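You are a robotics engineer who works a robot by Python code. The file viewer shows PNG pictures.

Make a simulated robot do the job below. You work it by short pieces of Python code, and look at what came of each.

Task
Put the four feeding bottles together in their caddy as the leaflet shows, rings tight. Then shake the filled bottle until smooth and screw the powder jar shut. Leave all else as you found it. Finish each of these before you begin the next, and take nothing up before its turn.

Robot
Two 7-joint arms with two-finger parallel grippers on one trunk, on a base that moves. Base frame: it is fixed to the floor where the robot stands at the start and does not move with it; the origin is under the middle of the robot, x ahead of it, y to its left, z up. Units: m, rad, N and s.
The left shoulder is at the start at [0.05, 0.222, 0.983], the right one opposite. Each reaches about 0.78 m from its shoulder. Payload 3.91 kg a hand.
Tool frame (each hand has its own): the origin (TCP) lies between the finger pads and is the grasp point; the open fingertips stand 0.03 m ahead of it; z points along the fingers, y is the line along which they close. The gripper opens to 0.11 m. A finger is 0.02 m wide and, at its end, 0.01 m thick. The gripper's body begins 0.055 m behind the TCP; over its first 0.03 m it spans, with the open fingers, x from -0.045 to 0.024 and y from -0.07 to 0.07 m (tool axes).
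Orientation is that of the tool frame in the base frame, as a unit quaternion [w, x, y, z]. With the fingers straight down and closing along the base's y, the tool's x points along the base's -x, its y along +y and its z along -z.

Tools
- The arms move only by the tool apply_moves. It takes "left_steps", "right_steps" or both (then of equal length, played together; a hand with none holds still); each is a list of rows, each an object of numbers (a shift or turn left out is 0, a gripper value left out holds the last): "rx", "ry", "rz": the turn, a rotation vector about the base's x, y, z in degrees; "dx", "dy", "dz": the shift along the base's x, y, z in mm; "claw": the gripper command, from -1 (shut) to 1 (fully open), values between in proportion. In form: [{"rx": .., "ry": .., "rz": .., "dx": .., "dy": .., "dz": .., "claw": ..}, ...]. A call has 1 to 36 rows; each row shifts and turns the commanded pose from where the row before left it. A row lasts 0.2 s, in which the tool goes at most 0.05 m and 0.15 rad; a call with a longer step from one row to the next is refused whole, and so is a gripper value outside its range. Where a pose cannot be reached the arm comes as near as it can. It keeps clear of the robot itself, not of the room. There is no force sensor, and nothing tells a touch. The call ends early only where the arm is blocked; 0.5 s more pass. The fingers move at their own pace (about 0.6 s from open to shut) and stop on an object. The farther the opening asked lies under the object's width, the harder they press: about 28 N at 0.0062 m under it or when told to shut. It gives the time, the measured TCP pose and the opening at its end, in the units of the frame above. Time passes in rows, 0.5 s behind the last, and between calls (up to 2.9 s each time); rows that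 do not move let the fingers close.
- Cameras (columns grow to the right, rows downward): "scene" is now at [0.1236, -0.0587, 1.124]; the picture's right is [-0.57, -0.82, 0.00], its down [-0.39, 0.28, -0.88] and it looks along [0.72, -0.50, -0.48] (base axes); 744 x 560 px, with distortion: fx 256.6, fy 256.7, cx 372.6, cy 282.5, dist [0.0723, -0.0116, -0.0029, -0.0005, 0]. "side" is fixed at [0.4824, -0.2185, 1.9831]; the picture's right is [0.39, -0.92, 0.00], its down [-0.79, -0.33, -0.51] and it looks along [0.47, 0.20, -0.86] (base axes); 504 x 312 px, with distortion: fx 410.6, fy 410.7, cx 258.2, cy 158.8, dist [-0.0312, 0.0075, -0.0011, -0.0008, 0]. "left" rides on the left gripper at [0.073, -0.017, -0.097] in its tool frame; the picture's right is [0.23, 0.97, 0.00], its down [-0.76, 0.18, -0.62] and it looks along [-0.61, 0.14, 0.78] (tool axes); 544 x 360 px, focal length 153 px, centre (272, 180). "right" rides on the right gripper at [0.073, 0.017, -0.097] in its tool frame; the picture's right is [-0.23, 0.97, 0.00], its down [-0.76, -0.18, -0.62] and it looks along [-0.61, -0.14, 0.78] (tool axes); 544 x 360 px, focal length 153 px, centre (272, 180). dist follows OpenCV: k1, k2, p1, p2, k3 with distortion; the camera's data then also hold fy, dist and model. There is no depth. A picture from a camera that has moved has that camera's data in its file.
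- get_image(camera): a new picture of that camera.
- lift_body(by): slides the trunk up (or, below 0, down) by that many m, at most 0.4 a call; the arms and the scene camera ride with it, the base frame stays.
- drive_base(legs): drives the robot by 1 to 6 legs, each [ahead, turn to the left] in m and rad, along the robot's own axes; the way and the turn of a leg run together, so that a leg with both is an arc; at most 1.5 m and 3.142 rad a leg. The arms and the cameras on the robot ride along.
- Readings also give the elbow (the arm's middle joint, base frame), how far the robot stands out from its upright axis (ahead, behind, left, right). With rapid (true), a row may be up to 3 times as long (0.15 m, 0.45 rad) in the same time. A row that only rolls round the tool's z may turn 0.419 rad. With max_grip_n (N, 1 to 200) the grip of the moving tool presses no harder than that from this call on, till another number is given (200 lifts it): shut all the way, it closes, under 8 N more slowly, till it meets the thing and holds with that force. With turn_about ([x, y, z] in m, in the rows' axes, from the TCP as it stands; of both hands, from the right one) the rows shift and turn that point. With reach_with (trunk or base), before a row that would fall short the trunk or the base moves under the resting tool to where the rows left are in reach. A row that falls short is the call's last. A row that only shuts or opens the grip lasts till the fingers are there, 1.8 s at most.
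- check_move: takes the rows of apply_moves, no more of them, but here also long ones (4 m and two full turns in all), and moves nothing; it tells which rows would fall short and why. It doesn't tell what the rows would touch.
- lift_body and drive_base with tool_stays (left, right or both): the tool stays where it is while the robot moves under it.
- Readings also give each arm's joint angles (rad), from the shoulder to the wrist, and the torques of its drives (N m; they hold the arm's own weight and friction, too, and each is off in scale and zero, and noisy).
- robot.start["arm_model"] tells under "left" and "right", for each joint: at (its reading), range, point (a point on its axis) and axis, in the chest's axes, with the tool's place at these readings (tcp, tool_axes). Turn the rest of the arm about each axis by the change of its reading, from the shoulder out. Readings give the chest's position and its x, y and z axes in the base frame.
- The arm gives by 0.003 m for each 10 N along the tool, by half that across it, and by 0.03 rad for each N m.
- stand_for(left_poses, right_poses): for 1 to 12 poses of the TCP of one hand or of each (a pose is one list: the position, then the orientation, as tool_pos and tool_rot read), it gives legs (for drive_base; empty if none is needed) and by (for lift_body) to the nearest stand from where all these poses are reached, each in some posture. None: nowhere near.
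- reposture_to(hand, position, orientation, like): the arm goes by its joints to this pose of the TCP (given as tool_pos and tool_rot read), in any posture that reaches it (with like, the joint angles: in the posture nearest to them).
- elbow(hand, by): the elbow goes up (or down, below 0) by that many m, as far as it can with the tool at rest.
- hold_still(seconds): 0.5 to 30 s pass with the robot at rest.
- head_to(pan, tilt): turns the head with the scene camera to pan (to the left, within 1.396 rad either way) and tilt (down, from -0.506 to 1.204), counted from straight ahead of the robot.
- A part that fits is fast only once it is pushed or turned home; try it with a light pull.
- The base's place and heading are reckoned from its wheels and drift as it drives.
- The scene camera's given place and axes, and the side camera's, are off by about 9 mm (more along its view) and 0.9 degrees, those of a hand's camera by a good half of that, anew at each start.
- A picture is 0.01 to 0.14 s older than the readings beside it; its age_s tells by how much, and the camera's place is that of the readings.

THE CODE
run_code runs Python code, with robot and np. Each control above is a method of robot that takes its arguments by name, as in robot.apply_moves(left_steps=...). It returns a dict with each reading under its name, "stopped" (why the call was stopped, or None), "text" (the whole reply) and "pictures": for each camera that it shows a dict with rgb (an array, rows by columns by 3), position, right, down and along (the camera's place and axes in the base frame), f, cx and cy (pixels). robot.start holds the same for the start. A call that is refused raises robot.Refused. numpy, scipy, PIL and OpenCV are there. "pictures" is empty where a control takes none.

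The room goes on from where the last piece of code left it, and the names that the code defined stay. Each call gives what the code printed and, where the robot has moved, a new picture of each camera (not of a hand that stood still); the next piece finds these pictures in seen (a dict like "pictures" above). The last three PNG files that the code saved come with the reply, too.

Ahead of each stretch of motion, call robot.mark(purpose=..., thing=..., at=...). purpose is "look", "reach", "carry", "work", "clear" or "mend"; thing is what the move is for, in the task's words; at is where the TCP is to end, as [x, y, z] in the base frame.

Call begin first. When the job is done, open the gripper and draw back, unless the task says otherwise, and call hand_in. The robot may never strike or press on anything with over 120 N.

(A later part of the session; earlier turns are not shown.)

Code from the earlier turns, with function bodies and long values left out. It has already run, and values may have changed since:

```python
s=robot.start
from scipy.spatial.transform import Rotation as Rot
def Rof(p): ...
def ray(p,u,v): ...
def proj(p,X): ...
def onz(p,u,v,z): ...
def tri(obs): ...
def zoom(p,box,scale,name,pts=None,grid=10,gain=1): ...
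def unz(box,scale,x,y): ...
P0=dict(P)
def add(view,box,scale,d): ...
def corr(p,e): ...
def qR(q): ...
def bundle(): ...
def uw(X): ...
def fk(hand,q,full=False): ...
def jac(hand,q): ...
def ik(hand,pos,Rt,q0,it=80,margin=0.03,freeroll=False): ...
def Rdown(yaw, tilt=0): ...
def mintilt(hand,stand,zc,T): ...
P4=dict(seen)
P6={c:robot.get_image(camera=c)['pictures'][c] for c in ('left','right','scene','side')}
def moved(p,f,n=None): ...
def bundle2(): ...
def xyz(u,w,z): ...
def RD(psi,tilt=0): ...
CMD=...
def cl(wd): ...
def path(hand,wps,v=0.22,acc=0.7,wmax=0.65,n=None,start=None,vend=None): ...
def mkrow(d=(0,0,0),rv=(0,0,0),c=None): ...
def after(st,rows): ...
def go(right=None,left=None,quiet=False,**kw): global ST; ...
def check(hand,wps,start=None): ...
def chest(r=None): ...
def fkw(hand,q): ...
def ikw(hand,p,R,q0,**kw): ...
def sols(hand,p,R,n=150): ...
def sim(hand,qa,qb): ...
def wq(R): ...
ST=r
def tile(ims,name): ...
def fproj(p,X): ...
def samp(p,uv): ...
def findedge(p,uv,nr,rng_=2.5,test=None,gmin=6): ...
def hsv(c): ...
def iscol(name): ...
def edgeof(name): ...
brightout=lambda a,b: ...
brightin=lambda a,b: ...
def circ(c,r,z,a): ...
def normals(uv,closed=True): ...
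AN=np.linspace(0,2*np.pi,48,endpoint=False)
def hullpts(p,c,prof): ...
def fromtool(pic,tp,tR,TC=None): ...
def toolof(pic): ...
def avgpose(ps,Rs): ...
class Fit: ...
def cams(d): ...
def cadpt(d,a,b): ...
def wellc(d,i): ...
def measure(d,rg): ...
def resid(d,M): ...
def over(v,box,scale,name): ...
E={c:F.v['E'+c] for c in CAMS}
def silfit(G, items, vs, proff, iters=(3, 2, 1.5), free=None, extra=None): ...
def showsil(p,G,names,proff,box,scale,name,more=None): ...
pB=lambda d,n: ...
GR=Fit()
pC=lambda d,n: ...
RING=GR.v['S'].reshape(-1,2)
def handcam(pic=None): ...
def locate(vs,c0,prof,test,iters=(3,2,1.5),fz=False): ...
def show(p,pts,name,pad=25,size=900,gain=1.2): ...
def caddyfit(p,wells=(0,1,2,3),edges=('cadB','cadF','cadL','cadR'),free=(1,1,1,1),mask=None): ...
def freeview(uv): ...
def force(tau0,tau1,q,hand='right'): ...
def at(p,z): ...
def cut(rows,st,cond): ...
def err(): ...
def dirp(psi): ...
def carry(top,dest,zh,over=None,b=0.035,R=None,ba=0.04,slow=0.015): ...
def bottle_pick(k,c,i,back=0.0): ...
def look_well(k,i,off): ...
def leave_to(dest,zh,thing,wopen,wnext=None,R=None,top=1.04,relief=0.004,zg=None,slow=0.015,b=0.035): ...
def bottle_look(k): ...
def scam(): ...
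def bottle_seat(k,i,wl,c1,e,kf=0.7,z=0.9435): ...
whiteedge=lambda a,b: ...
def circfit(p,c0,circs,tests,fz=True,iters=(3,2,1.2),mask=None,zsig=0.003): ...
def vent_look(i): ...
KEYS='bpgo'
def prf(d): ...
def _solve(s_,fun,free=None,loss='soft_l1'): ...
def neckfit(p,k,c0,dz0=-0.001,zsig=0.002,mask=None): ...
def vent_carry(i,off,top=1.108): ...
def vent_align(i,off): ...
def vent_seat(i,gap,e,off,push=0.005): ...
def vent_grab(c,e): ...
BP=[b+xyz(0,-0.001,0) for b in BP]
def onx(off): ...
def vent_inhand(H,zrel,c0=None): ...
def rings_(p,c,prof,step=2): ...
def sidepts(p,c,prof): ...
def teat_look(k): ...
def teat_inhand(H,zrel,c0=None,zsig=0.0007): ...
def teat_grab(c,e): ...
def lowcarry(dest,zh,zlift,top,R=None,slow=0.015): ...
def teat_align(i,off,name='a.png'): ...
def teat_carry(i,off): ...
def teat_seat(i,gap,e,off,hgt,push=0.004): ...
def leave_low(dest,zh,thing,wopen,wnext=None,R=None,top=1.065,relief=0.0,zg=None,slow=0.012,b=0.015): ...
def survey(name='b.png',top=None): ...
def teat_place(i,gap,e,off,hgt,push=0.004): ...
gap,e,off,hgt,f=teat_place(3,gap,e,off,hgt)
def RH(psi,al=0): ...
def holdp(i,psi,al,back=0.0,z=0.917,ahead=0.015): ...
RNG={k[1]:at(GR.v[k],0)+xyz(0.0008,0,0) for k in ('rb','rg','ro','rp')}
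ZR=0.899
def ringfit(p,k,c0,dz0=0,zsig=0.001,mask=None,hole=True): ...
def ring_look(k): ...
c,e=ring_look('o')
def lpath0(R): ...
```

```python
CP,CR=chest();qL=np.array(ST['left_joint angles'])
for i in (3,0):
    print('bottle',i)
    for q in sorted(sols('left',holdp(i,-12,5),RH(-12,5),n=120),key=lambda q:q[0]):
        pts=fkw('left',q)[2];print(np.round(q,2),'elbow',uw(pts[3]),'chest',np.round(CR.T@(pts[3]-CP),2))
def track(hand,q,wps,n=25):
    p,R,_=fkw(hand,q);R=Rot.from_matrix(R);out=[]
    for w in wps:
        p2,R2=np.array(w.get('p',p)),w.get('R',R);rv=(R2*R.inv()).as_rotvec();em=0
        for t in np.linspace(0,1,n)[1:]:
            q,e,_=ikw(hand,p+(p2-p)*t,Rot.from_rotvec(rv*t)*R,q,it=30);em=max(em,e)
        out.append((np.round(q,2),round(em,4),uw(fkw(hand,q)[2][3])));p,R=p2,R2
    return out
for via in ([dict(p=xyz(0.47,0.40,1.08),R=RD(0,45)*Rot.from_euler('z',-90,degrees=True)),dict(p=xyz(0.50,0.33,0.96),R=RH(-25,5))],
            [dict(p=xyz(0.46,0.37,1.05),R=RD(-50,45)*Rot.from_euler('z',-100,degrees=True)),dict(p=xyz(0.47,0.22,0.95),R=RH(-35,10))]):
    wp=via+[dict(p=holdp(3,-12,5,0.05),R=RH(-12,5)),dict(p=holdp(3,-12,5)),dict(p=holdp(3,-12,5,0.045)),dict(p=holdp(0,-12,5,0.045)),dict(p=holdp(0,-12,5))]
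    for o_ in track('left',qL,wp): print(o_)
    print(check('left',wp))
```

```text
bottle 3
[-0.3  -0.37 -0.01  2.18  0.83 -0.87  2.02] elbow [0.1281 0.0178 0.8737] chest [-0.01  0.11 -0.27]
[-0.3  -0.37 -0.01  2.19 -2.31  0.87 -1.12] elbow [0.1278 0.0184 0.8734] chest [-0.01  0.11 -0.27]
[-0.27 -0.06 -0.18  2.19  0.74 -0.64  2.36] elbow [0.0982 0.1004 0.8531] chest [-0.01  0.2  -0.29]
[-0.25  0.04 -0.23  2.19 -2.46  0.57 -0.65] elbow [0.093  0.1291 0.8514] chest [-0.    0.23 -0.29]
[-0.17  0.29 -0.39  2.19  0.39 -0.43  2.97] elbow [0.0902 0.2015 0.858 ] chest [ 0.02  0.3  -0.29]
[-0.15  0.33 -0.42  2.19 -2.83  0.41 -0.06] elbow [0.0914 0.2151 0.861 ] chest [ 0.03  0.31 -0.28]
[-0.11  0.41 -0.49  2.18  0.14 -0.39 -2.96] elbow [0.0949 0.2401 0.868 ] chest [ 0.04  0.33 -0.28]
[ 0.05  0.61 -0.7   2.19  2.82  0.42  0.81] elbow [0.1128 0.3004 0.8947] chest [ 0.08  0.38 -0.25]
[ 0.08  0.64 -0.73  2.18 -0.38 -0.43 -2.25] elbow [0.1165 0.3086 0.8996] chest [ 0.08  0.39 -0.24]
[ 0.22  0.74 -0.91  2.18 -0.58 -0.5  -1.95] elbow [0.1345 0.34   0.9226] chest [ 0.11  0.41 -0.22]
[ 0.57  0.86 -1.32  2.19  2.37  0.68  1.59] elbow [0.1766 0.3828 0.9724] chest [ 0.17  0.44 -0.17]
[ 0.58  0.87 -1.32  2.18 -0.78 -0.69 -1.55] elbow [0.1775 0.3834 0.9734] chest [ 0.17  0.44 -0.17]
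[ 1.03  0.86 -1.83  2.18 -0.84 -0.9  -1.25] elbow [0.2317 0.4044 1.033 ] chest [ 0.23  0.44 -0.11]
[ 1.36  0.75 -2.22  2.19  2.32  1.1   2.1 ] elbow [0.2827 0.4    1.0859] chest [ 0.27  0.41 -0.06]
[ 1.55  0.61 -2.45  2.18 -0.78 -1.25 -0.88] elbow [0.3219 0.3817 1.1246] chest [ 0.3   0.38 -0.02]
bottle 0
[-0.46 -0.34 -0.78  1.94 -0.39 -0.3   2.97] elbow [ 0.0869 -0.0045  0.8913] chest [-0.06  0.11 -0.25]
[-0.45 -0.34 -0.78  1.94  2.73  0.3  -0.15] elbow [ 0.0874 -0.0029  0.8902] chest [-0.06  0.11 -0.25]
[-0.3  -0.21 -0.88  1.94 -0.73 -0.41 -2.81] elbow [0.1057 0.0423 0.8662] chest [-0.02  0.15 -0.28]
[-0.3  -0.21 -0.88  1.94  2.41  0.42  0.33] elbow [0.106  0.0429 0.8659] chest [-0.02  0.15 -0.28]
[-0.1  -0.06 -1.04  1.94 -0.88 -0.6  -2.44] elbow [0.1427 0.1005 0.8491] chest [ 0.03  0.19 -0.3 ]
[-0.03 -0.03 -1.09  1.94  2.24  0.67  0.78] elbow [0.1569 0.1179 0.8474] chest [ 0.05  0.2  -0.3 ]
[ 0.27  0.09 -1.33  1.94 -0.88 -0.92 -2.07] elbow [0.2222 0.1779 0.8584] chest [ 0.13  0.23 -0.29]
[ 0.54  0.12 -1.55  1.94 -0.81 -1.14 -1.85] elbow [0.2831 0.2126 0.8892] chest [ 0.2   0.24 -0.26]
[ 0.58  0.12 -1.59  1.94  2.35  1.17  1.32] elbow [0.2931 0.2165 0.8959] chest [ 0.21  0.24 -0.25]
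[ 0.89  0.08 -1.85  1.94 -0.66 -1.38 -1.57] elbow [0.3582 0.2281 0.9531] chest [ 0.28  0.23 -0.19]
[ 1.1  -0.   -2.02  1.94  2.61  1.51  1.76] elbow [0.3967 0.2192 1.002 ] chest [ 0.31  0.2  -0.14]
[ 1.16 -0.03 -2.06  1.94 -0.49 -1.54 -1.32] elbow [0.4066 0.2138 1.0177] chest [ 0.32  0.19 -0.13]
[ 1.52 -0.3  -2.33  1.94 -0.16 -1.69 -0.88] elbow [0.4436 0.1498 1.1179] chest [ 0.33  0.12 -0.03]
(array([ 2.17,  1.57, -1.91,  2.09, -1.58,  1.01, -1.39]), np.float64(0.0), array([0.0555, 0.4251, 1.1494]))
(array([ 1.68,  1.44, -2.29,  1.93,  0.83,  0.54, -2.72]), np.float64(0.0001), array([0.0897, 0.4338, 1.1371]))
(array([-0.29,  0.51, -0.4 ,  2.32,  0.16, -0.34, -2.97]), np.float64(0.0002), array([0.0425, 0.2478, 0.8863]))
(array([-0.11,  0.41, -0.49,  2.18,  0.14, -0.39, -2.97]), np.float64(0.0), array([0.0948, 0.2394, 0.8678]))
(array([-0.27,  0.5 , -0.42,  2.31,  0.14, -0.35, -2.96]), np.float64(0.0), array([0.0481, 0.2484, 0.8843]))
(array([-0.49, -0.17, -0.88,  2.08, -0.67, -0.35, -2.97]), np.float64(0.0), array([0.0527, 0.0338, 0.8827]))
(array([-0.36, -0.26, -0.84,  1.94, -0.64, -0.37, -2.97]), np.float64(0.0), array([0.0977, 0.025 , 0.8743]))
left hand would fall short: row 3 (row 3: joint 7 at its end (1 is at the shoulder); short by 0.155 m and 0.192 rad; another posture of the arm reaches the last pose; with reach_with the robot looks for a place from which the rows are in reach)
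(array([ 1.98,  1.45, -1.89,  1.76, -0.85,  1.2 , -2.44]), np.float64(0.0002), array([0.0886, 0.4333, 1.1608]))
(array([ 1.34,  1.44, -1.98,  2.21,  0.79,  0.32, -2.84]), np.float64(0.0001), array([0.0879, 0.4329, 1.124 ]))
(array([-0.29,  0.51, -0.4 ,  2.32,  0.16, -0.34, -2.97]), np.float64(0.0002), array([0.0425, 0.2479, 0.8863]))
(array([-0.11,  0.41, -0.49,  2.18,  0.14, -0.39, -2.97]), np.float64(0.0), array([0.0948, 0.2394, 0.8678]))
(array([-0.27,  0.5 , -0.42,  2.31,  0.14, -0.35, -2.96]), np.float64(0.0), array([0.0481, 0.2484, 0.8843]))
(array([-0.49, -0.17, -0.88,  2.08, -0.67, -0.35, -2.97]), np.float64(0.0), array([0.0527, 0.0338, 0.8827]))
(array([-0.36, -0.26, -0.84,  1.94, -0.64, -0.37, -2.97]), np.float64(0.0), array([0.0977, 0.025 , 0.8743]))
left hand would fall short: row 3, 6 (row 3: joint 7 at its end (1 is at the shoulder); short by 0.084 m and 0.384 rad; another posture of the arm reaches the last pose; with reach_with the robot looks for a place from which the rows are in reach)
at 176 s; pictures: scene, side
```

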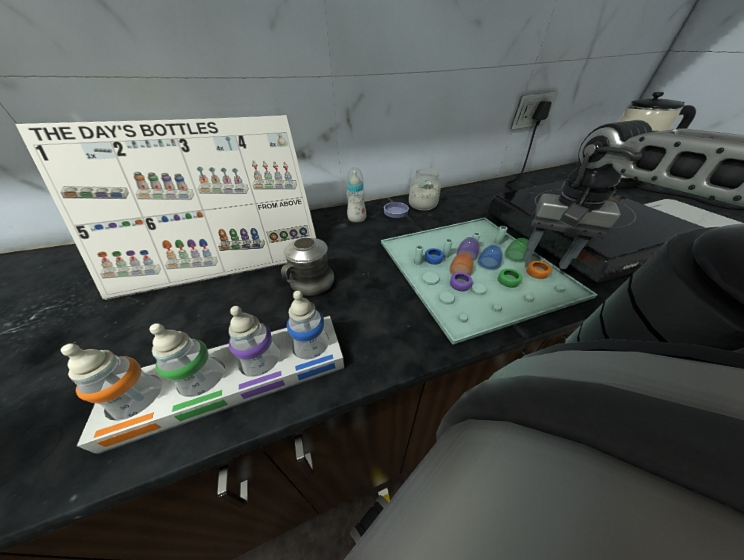

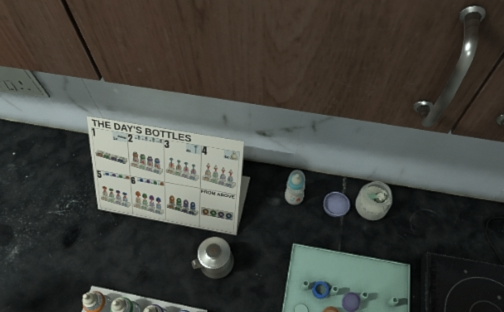

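```python
for dz in (0,-0.08):
  for psi,al in ((-15,5),(-20,5),(-25,5),(-20,12),(-30,5)):
    res=[]
    for i in (1,0):
      for back in (0,0.025,0.047):
        t=check('left',lpath0(RH(-25,5))+[dict(p=holdp(3,-25,5,0.05)),dict(p=holdp(i,psi,al,0,z=0.917+dz),R=RH(psi,al)),dict(p=holdp(i,psi,al,back,z=0.917+dz)+[0,0,1e-4])])
        res.append('ok' if t.startswith('every') else t.split('(')[1][:75].replace('the arm would meet','meets'))
    print(dz,psi,al,res)
for tgt,R in ((xyz(0.47,0.16,0.96),RH(-12,5)),(holdp(3,-12,5,0.06,z=0.925),RH(-12,5))):
    qb,e_,_=ikw('left',tgt,R,[0.5,0.9,-1.25,2.25,-0.78,-0.65,-1.55]);print(qb,e_,sim('left',qL,qb))
    for t in np.linspace(0,1,9):
        p,R_,pts=fkw('left',qL+(qb-qL)*t);print(uw(p),'cam',uw(p+R_@[0.085,-0.017,-0.11]),'wrist',uw(pts[5]),'elbow',uw(pts[3]))
```

```text
0 -15 5 ["row 4: meets the robot's body; short by 0.018 m and 0.017 rad;", "row 4: meets the robot's body; short by 0.018 m and 0.017 rad;", "row 4: meets the robot's body; short by 0.018 m and 0.017 rad;", "row 4: meets the robot's body; short by 0.083 m and 0.07 rad; ", "row 4: meets the robot's body; short by 0.083 m and 0.07 rad; ", "row 4: meets the robot's body; short by 0.083 m and 0.07 rad; "]
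0 -20 5 ['ok', 'ok', 'ok', "row 4: meets the robot's body; short by 0.054 m and 0.017 rad;", "row 4: meets the robot's body; short by 0.054 m and 0.017 rad;", "row 4: meets the robot's body; short by 0.054 m and 0.017 rad;"]
0 -25 5 ['ok', 'ok', 'ok', "row 4: meets the robot's body; short by 0.02 m and 0.0 rad; an", "row 4: meets the robot's body; short by 0.02 m and 0.0 rad; an", "row 4: meets the robot's body; short by 0.02 m and 0.0 rad; an"]
0 -20 12 ['ok', 'ok', 'ok', "row 4: meets the robot's body; short by 0.043 m and 0.017 rad;", "row 4: meets the robot's body; short by 0.043 m and 0.017 rad;", "row 4: meets the robot's body; short by 0.043 m and 0.017 rad;"]
0 -30 5 ['ok', 'ok', 'ok', 'ok', 'ok', 'ok']
-0.08 -15 5 ["row 4: meets the robot's body; short by 0.041 m and 0.035 rad;", "row 4: meets the robot's body; short by 0.041 m and 0.035 rad;", "row 4: meets the robot's body; short by 0.041 m and 0.035 rad;", "row 4: meets the robot's body; short by 0.106 m and 0.07 rad; ", "row 4: meets the robot's body; short by 0.106 m and 0.07 rad; ", "row 4: meets the robot's body; short by 0.106 m and 0.07 rad; "]
-0.08 -20 5 ["row 4: meets the robot's body; short by 0.017 m and 0.0 rad; a", "row 4: meets the robot's body; short by 0.017 m and 0.0 rad; a", "row 4: meets the robot's body; short by 0.017 m and 0.0 rad; a", "row 4: meets the robot's body; short by 0.084 m and 0.035 rad;", "row 4: meets the robot's body; short by 0.084 m and 0.035 rad;", "row 4: meets the robot's body; short by 0.084 m and 0.035 rad;"]
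-0.08 -25 5 ['ok', 'ok', 'ok', "row 4: meets the robot's body; short by 0.056 m and 0.0 rad; a", "row 4: meets the robot's body; short by 0.056 m and 0.0 rad; a", "row 4: meets the robot's body; short by 0.056 m and 0.0 rad; a"]
-0.08 -20 12 ['ok', 'ok', 'ok', "row 4: meets the robot's body; short by 0.065 m and 0.035 rad;", "row 4: meets the robot's body; short by 0.065 m and 0.035 rad;", "row 4: meets the robot's body; short by 0.065 m and 0.035 rad;"]
-0.08 -30 5 ['ok', 'ok', 'ok', "row 4: meets the robot's body; short by 0.022 m and 0.0 rad; a", "row 4: meets the robot's body; short by 0.022 m and 0.0 rad; a", "row 4: meets the robot's body; short by 0.022 m and 0.0 rad; a"]
[ 0.3804  1.1947 -1.1974  2.4833 -0.8779 -0.6789 -1.4535] 0.0018193113705568817 [ 0.092  0.951 85.999  1.34   0.552]
[0.4664 0.431  1.1505] cam [0.3937 0.3839 1.2605] wrist [0.4665 0.431  1.3405] elbow [0.193  0.4166 1.2491]
[0.5163 0.379  1.0729] cam [0.4301 0.3459 1.1782] wrist [0.4893 0.4087 1.2586] elbow [0.2048 0.4257 1.2124]
[0.5434 0.3141 1.0116] cam [0.4485 0.2964 1.113 ] wrist [0.4925 0.3815 1.1818] elbow [0.2083 0.4314 1.1747]
[0.5519 0.248  0.972 ] cam [0.4524 0.2447 1.0705] wrist [0.4791 0.3509 1.1141] elbow [0.2036 0.4339 1.1383]
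[0.5477 0.1921 0.9537] cam [0.4468 0.2011 1.0504] wrist [0.4525 0.3187 1.0586] elbow [0.1916 0.4333 1.1049]
[0.5363 0.1542 0.9511] cam [0.4361 0.1739 1.0469] wrist [0.4163 0.2862 1.0167] elbow [0.1734 0.4303 1.0764]
[0.5204 0.1378 0.9559] cam [0.4217 0.1664 1.0511] wrist [0.3744 0.2548 0.989 ] elbow [0.1506 0.4253 1.054 ]
[0.4996 0.1416 0.9601] cam [0.4023 0.1767 1.0546] wrist [0.3299 0.2258 0.9754] elbow [0.1248 0.419  1.0383]
[0.471  0.1604 0.9588] cam [0.3744 0.1985 1.0528] wrist [0.2859 0.2    0.975 ] elbow [0.0977 0.412  1.0297]
[ 0.4007  1.0408 -1.2452  2.3705 -0.8811 -0.6912 -1.5136] 0.00010638609437380397 [ 0.086  0.932 86.291  1.34   0.566]
[0.4664 0.431  1.1505] cam [0.3937 0.3839 1.2605] wrist [0.4665 0.431  1.3405] elbow [0.193  0.4166 1.2491]
[0.521  0.3776 1.0737] cam [0.4346 0.3445 1.1788] wrist [0.4945 0.406  1.2597] elbow [0.2099 0.4241 1.2147]
[0.5527 0.3102 1.0107] cam [0.4572 0.2931 1.1118] wrist [0.503  0.3763 1.1818] elbow [0.2191 0.4286 1.1772]
[0.5648 0.2403 0.9678] cam [0.4646 0.2384 1.0656] wrist [0.4943 0.343  1.1112] elbow [0.2204 0.4301 1.1388]
[0.5634 0.1797 0.9459] cam [0.4616 0.1909 1.0414] wrist [0.4713 0.308  1.0515] elbow [0.2137 0.4285 1.1012]
[0.5543 0.1376 0.9397] cam [0.453  0.1596 1.034 ] wrist [0.4377 0.2728 1.0048] elbow [0.1996 0.4241 1.0663]
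[0.5405 0.1185 0.9407] cam [0.4409 0.1489 1.0343] wrist [0.397  0.239  0.9721] elbow [0.1788 0.417  1.0358]
[0.5214 0.1217 0.9399] cam [0.4235 0.1577 1.0333] wrist [0.3528 0.2081 0.9536] elbow [0.1525 0.4079 1.0112]
[0.4932 0.1417 0.9315] cam [0.3968 0.1796 1.0258] wrist [0.3081 0.1811 0.9482] elbow [0.122  0.3972 0.9935]
at 176 s; pictures: scene, side
```

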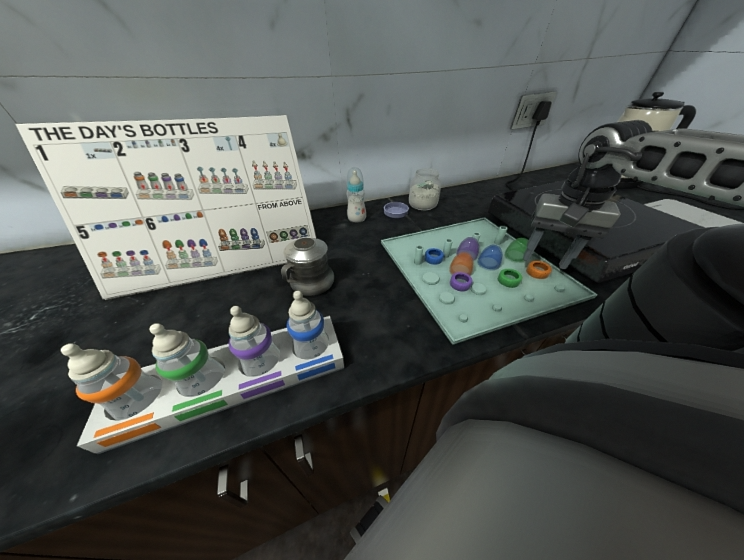

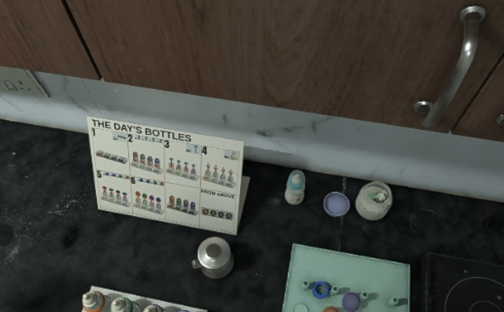

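```python
tgtL=xyz(0.50,0.32,0.975);RL_=RH(-12,5)
for q in sorted(sols('left',tgtL,RL_,n=80),key=lambda q:q[0]):
    if q[5]<0: print(np.round(q,2),uw(fkw('left',q)[2][3]),sim('left',qL,q))
qb,e_,_=ikw('left',tgtL,RL_,[0.9,1.3,-1.5,2.0,-1.0,-0.4,-1.4]);print(qb,e_,sim('left',qL,qb))
for t in np.linspace(0,1,9):
    p,R_,pts=fkw('left',qL+(qb-qL)*t);print(uw(p),'cam',uw(p+R_@[0.085,-0.017,-0.11]),'wrist',uw(pts[5]),'elbow',uw(pts[3]))
```

```text
[-0.91  2.5  -0.22  2.14 -1.21 -1.32 -0.11] [0.2651 0.3817 1.2751] [ 0.222  0.94  84.999  1.34   0.5  ]
[-0.32  1.09  0.01  2.14  1.91 -0.11  2.23] [0.0272 0.3779 1.008 ] [  0.213   0.975 128.554   1.34    0.567]
[-0.32  1.18 -0.04  2.15  2.83 -0.04  1.35] [0.0303 0.3904 1.0292] [  0.215   0.975 139.346   1.34    0.571]
[-0.31  1.2  -0.06  2.14 -2.78 -0.04  0.7 ] [0.0316 0.3938 1.0355] [ 0.117  0.942 84.999  1.34   0.589]
[-0.19  0.46  0.3   2.14  1.42 -0.77  2.38] [0.0687 0.2568 0.881 ] [  0.318   0.975 131.11    1.34    0.623]
[-0.01  0.06  0.51  2.14  1.26 -1.2   2.26] [0.1501 0.1708 0.8478] [  0.393   0.975 137.51    1.34    0.641]
[ 0.08  1.47 -0.61  2.14 -1.62 -0.31 -0.32] [0.0569 0.4228 1.1047] [ 0.074  0.941 85.     1.34   0.558]
[ 0.29 -0.33  0.84  2.14  1.03 -1.66  2.05] [0.2654 0.1003 0.874 ] [  0.471   0.975 149.678   1.353   0.625]
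[ 0.91  1.51 -1.48  2.14 -1.58 -0.38 -0.32] [0.0669 0.4277 1.1228] [ 0.08   0.95  84.998  1.34   0.556]
[ 1.92  1.47 -2.53  2.14 -1.53 -0.47 -0.32] [0.0801 0.4319 1.1432] [ 0.088  0.96  84.987  1.34   0.548]
[ 0.7882  1.5095 -1.3552  2.1446 -1.5825 -0.3744 -0.3242] 1.4599361099806012e-05 [ 0.079  0.949 84.999  1.34   0.556]
[0.4664 0.431  1.1505] cam [0.3937 0.3839 1.2605] wrist [0.4665 0.431  1.3405] elbow [0.193  0.4166 1.2491]
[0.505  0.4227 1.0869] cam [0.4297 0.3641 1.1893] wrist [0.4738 0.4334 1.274 ] elbow [0.1911 0.4274 1.2155]
[0.5325 0.4088 1.0338] cam [0.4595 0.3436 1.1339] wrist [0.4699 0.4316 1.2117] elbow [0.1825 0.4346 1.1845]
[0.5494 0.3922 0.9932] cam [0.4809 0.3269 1.0965] wrist [0.4565 0.426  1.1555] elbow [0.1681 0.4384 1.1578]
[0.5562 0.3751 0.9658] cam [0.4912 0.3178 1.0758] wrist [0.4357 0.4173 1.1065] elbow [0.1494 0.4393 1.1368]
[0.5538 0.359  0.9514] cam [0.4881 0.3181 1.0681] wrist [0.4093 0.4058 1.0655] elbow [0.1281 0.438  1.1224]
[0.543  0.3445 0.9491] cam [0.471  0.3269 1.0679] wrist [0.3792 0.3921 1.0328] elbow [0.1058 0.4351 1.1151]
[0.5247 0.3316 0.9576] cam [0.4415 0.3415 1.0698] wrist [0.3472 0.3765 1.0083] elbow [0.0845 0.4313 1.1148]
[0.5   0.32  0.975] cam [0.4036 0.3579 1.0693] wrist [0.3149 0.3594 0.9916] elbow [0.0659 0.4273 1.121 ]
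at 176 s; pictures: none, as the robot has not moved
```

```python
tgtL=xyz(0.505,0.275,0.965)
qb,e_,_=ikw('left',tgtL,RL_,[0.9,1.3,-1.5,2.17,-1.3,-0.5,-0.7]);print(qb,e_,sim('left',qL,qb))
for t in np.linspace(0,1,7):
    p,R_,pts=fkw('left',qL+(qb-qL)*t);print(uw(p),'cam',uw(p+R_@[0.085,-0.017,-0.11]))
robot.mark(purpose='reach',thing='orange feeding bottle',at=holdp(3,-12,5).tolist())
r=robot.reposture_to(hand='left',position=tgtL.tolist(),orientation=wq(RL_),like=qb.tolist());ST=r
CMD['left']=[tgtL,RL_,1.0]
print(r['stopped'],r['left_joint angles'],uw(np.array(r['left_tool_pos'])-tgtL),uw(np.array(r['left_elbow'])))
for psi in (-8,-12,-16,-20):
    wp=[dict(p=holdp(3,psi,5,0.05),R=RH(psi,5)),dict(p=holdp(3,psi,5))]
    for i in (2,1,0): wp+=[dict(p=holdp(i+1,psi,5,0.047)),dict(p=holdp(i,psi,5,0.047)),dict(p=holdp(i,psi,5))]
    print(psi,check('left',wp)[:200])
```

```text
[ 0.8944  1.423  -1.5187  2.2281 -1.244  -0.4488 -0.7293] 2.4927525450471335e-05 [ 0.07   0.949 84.996  1.34   0.558]
[0.4664 0.431  1.1505] cam [0.3937 0.3839 1.2605]
[0.5173 0.402  1.0677] cam [0.437  0.3504 1.1702]
[0.5472 0.3621 1.0054] cam [0.4662 0.3123 1.1082]
[0.5583 0.3221 0.9668] cam [0.4798 0.2833 1.0761]
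[0.5536 0.2913 0.9506] cam [0.4758 0.2742 1.0659]
[0.5353 0.2752 0.9521] cam [0.4522 0.2867 1.0642]
[0.505 0.275 0.965] cam [0.4086 0.3129 1.0593]
None [0.983, 1.435, -1.593, 2.241, -1.22, -0.447, -0.733] [ 0.0003 -0.0006 -0.0005] [0.0857 0.4307 1.1072]
-8 left hand would fall short: row 10 (row 10: the arm would meet the robot's body; short by 0.012 m and 0.0 rad; another posture of the arm reaches the last pose; with reach_with the robot looks for a p
-12 every row is in reach
-16 every row is in reach
-20 every row is in reach
at 180 s; pictures: scene, left, side
```

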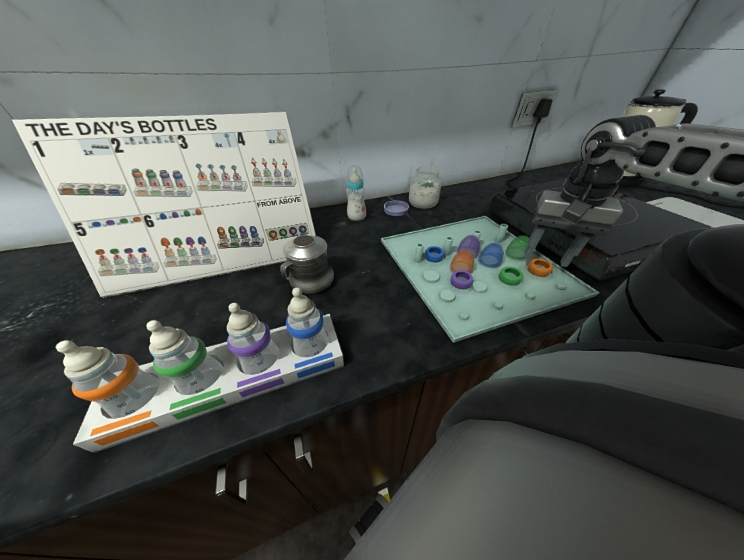

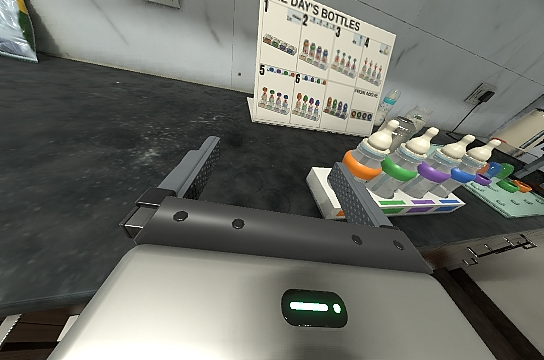

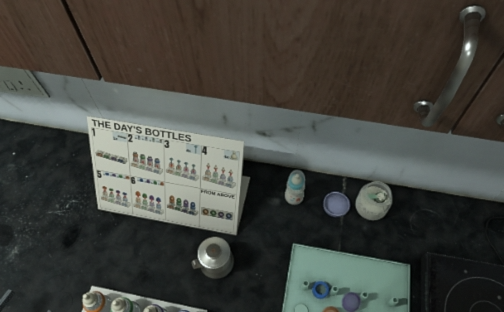

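```python
c,e=ring_look('o')
LP,LA=-12,5
def ring_inhand(H,k,zrel,c0=None):
    tp=CMD['right'][0]
    c1,pts,n=ringfit(H,k,tp if c0 is None else c0,tp[2]+zrel-0.883,zsig=0.0007,mask=lambda uv:(np.abs(uv[:,0]-271.5)<20)|(uv[:,1]<138))
    return np.r_[c1[:2]-tp[:2],0.883+c1[2]-tp[2]],pts,n
def ring_grab(k,c,e,zr=ZR,left=None):
    pg=at(c+0.5*e,zr+0.6*c[2])
    rr=path('right',[dict(p=at(pg,0.921),b=0.003),dict(p=pg)],v=0.05)+[mkrow(c=-1),mkrow()]
    r=go(rr,left)
    H=handcam();e=err();off,pts,n=ring_inhand(H,k,0.883-CMD['right'][0][2]-e[2]);print('in hand',uw(off),n,'err',uw(e))
    show(H,pts,'a.png',pad=25,size=600)
    return CMD['right'][1].inv().apply(off),r['right_width']
rl=path('left',[dict(p=holdp(3,LP,LA,0.05),c=cl(0.062))],v=0.15)
robot.mark(purpose='reach',thing='orange ring',at=at(c,ZR).tolist())
offT,wd=ring_grab('o',c,e,left=rl)
Lp=robot.get_image(camera='left')['pictures']['left']
zoom(Lp,(180,40,380,220),7,'b.png',gain=1.2)
```

```text
ring [ 0.598  -0.6092  0.0021] err [-0.0017  0.0026 -0.0006] world [ 0.5963 -0.6065  0.0014] map [ 0.5964 -0.6078  0.    ] (76, 48)
right t 181.3 uwz [ 0.5945 -0.6049  0.8999] err mm [-2.7  3.  -0.3] deg [0.15 0.05 0.19] width 0.0419 q [1.574, 2.0, -1.761, 1.569, -1.569, 1.384, -2.416] tau [0.91, 0.6, 6.0, -0.19, 0.07, 0.1, -0.05] chest z 1.1469
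left t 181.3 uwz [0.5011 0.138  0.922 ] err mm [-1.9 -1.6 -0.7] deg [-0.1  -0.04  0.19] width 0.062 q [0.831, 1.018, -1.73, 2.321, -0.955, -0.876, -1.3] tau [6.54, 3.94, 4.86, 4.61, -0.84, -0.28, 0.11] chest z 1.1469
in hand [ 0.0007 -0.0005 -0.0159] (47, 48) err [-0.0021  0.0025 -0.    ]
at 181 s; pictures: scene, right, left, side, a.png, b.png
```

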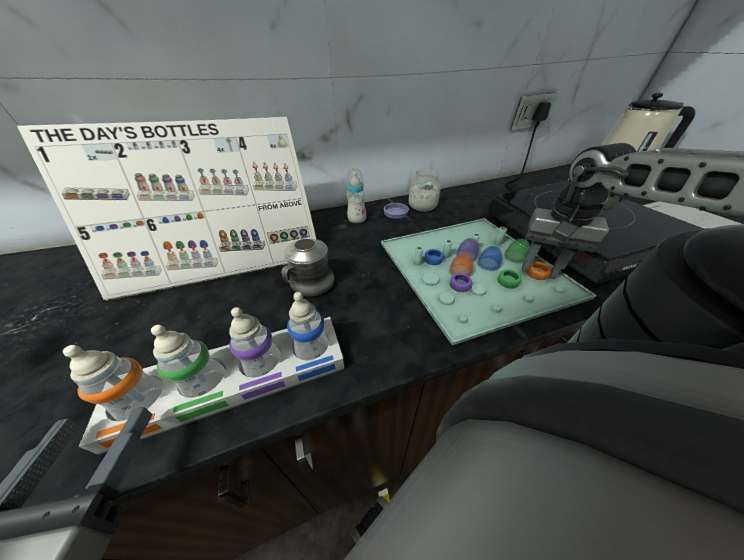

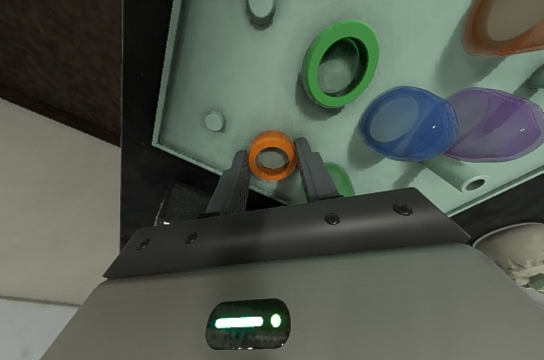

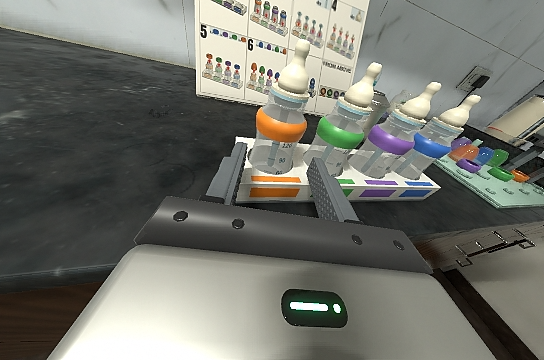

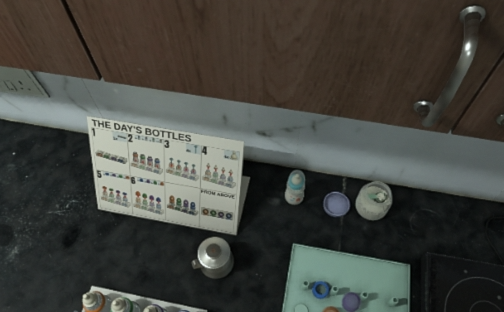

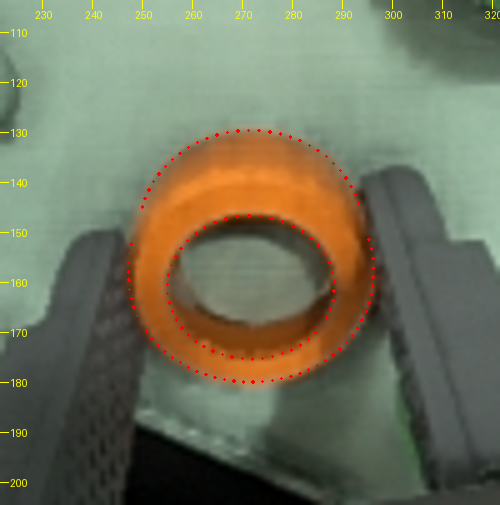

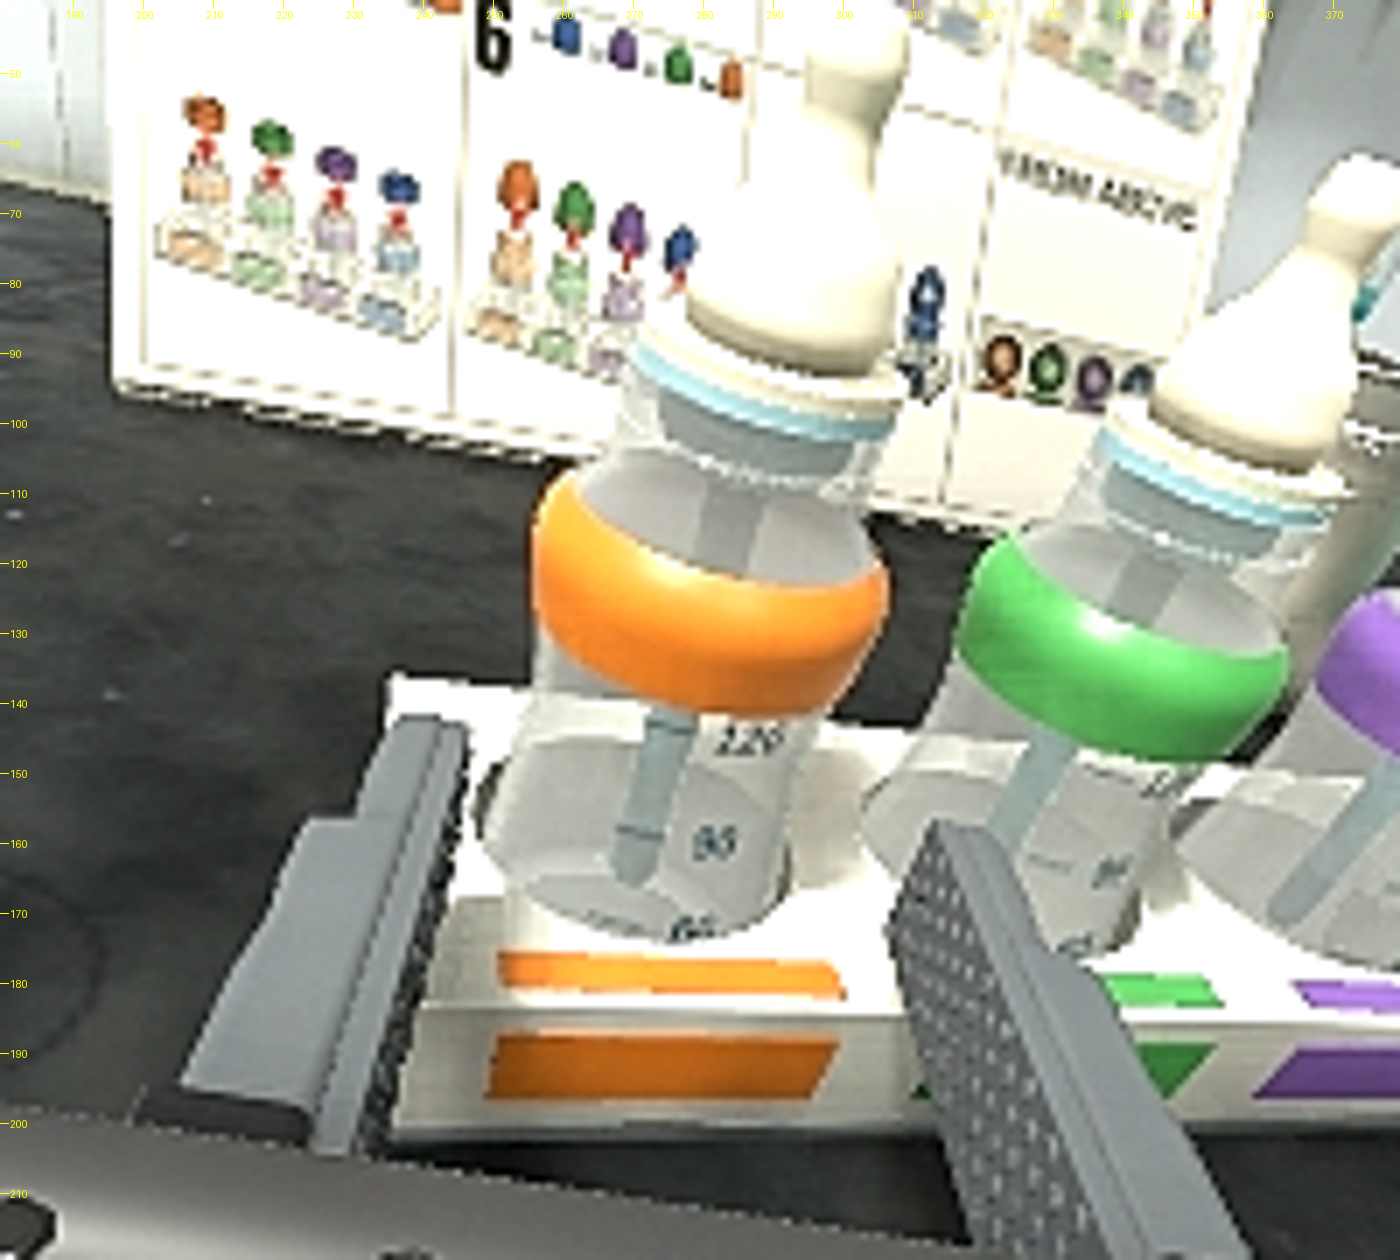

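```python
tile([zoom(P6['left'],(200,128,235,170),20,'a.png',gain=1.3,grid=5),zoom(P4['left'],(315,152,350,194),20,'a.png',gain=1.6,grid=5)],'a.png')
Rt=qR(s['left_tool_rot']).inv();TL0=dict(P0['left']);TL0.pop('rgb');TL0.pop('_f',None)
TL0['position']=np.array([0.073,-0.017,-0.097]);TL0['right'],TL0['down'],TL0['along']=Rof(dict(right=[0.2262,0.974,0],down=[-0.7613,0.1768,-0.6239],along=[-0.6078,0.1411,0.7815]))
print([Rt.apply(P0['left'][k]) for k in ('right','down','along')])
T1=corr(TL0,E['left'])
for w_ in (0.062,0.1103):
    print(w_,[(sy,sx,fproj(T1,[sx*0.0097,sy*(w_/2+0.0005),0.0294])[0].round(1).tolist()) for sy in (-1,1) for sx in (1,-1)])
```

```text
[array([ 0.2272,  0.9739, -0.0003]), array([-0.7622,  0.1777, -0.6225]), array([-0.6062,  0.1416,  0.7826])]
0.062 [(-1, 1, [246.7, 142.6]), (-1, -1, [244.3, 160.8]), (1, 1, [313.0, 156.1]), (1, -1, [305.8, 172.3])]
0.1103 [(-1, 1, [219.0, 136.9]), (-1, -1, [218.9, 156.0]), (1, 1, [336.4, 160.9]), (1, -1, [327.6, 176.4])]
at 181 s; pictures: a.png
```

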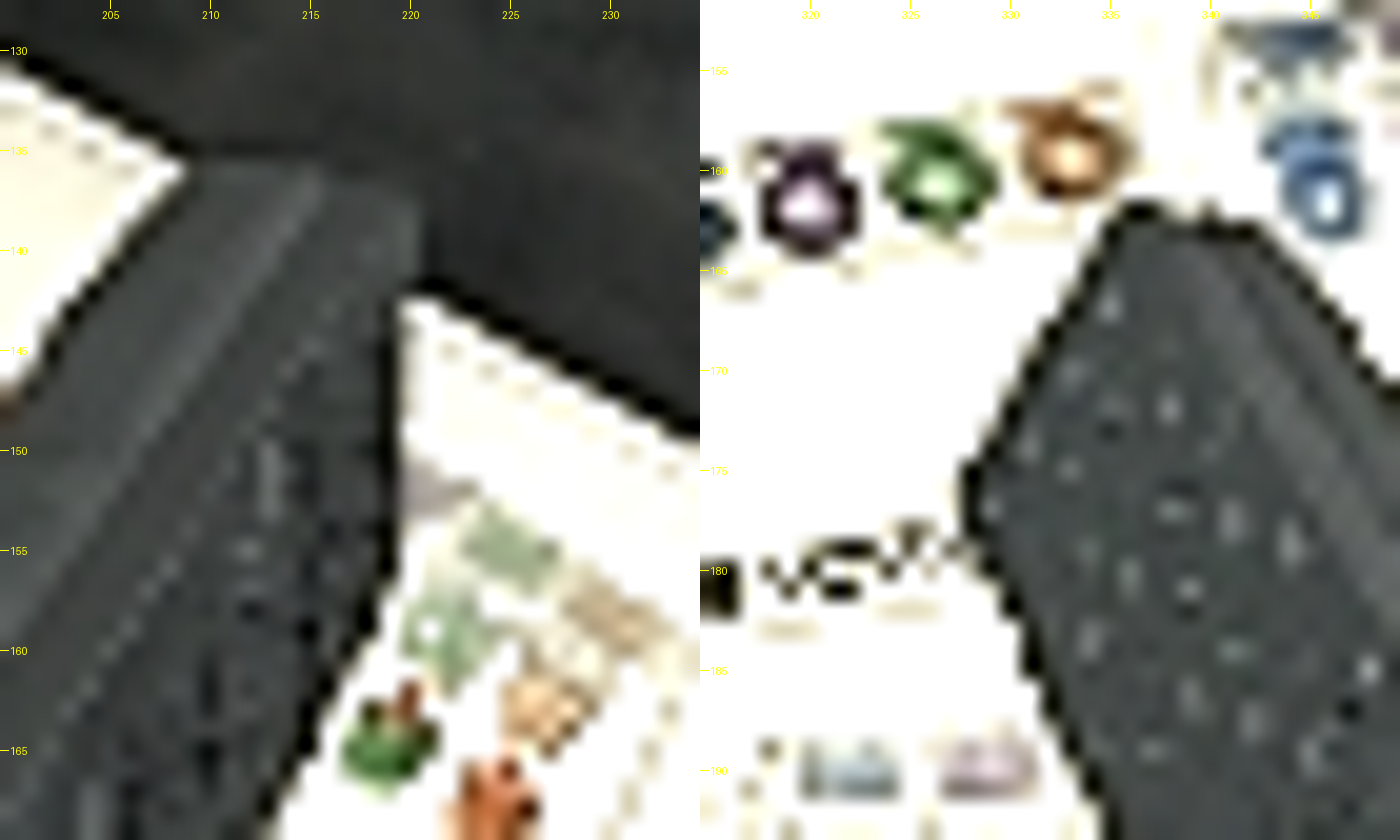

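```python
TL=corr(TL0,E['left'])
def leftcam():
    pic=robot.get_image(camera='left')['pictures']['left']
    R1=Rot.from_matrix(Rof(pic).T@Rof(TL0));R=Rot.concatenate([R1,qR(ST['left_tool_rot'])]).mean()
    p=fromtool(pic,CMD['left'][0],R,TL)
    p['err']=((np.array(pic['position'])-R1.apply(TL0['position']))+np.array(ST['left_tool_pos']))/2-CMD['left'][0];return p
def left_look(i):
    Lc=leftcam();cb,pb,nb=neckfit(Lc,KEYS[i],BP[i]-Lc['err'],-0.001-Lc['err'][2],zsig=0.002)
    print('left sees bottle',uw(cb),[int(x) for x in nb],'err',uw(Lc['err']),'map',uw(BP[i]))
    return Lc,cb,pb
def left_hold_rows(i,cb,e,psi=None):
    R=CMD['left'][1];tg=at(cb+0.4*e,0.917+0.001+cb[2]*0.5)-R.apply([0,0,1])*0.015
    return path('left',[dict(p=tg-R.apply([0,0,1])*0.04,b=0.004),dict(p=tg)],v=0.06)+[mkrow(c=cl(0.054)),mkrow(c=cl(0.049)),mkrow(c=cl(0.045)),mkrow(c=-1)]
Lc,cb,pb=left_look(3)
PS0=75
def ring_carry_rows(i,offT,zh,top=1.075):
    R=RD(PS0);off=R.apply(offT);dest=BP[i]-at(off,0);p0=CMD['right'][0]
    return [dict(p=at(p0,0.97),b=0.03),dict(p=xyz(0.585,-0.23,top),b=0.08,R=RD(20)),dict(p=at(dest,top),b=0.012,R=R),dict(p=at(dest,zh+0.008),b=0,v=0.1),dict(p=at(dest,zh),v=0.04)]
# ring bottom 5 mm above the teat's tip (1.0075)
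zh=1.0075+0.005+0.0185-RD(PS0).apply(offT)[2];print(zh)
wp=ring_carry_rows(3,offT,zh)
print(check('right',wp+[dict(p=at(BP[3],1.0))]+[dict(R=RD(PS0-80*j)) for j in (1,2,3,4)]))
rr=path('right',wp);rl=left_hold_rows(3,cb,Lc['err']);print(len(rr),len(rl))
robot.mark(purpose='carry',thing='orange ring',at=at(BP[3],0.99).tolist())
r=go(rr,rl)
Lc,cb,pb=left_look(3)
zoom(Lc,(200,0,380,210),6,'b.png',pts=np.vstack(pb))
H=handcam();zoom(H,(200,80,340,220),7,'a.png')
```

```text
left sees bottle [ 0.5686  0.1277 -0.001 ] [35, 23] err [-0.0021 -0.001   0.0006] map [0.5663 0.1262 0.    ]
1.0468946440294773
every row is in reach
22 9
right t 186.1 uwz [0.5628 0.1267 1.0441] err mm [-3.4  1.3 -2.8] deg [0.14 0.22 0.11] width 0.0419 q [1.716, 0.045, -1.461, 1.36, -1.45, 1.71, -2.749] tau [13.78, 1.76, 5.61, -0.38, 0.0, -0.01, -0.05] chest z 1.1443
left t 186.1 uwz [0.554  0.1293 0.9195] err mm [ 0.8 -1.1  0.7] deg [-0.22 -0.18  0.12] width 0.0465 q [0.909, 0.874, -1.693, 2.18, -0.827, -0.845, -1.325] tau [6.93, 2.2, 5.63, 3.32, -0.75, -0.33, 0.06] chest z 1.1443
left sees bottle [ 0.5662  0.1268 -0.0021] [46, 24] err [ 0.0004 -0.0007  0.0015] map [0.5663 0.1262 0.    ]
at 186 s; pictures: scene, right, left, side, b.png, a.png
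```

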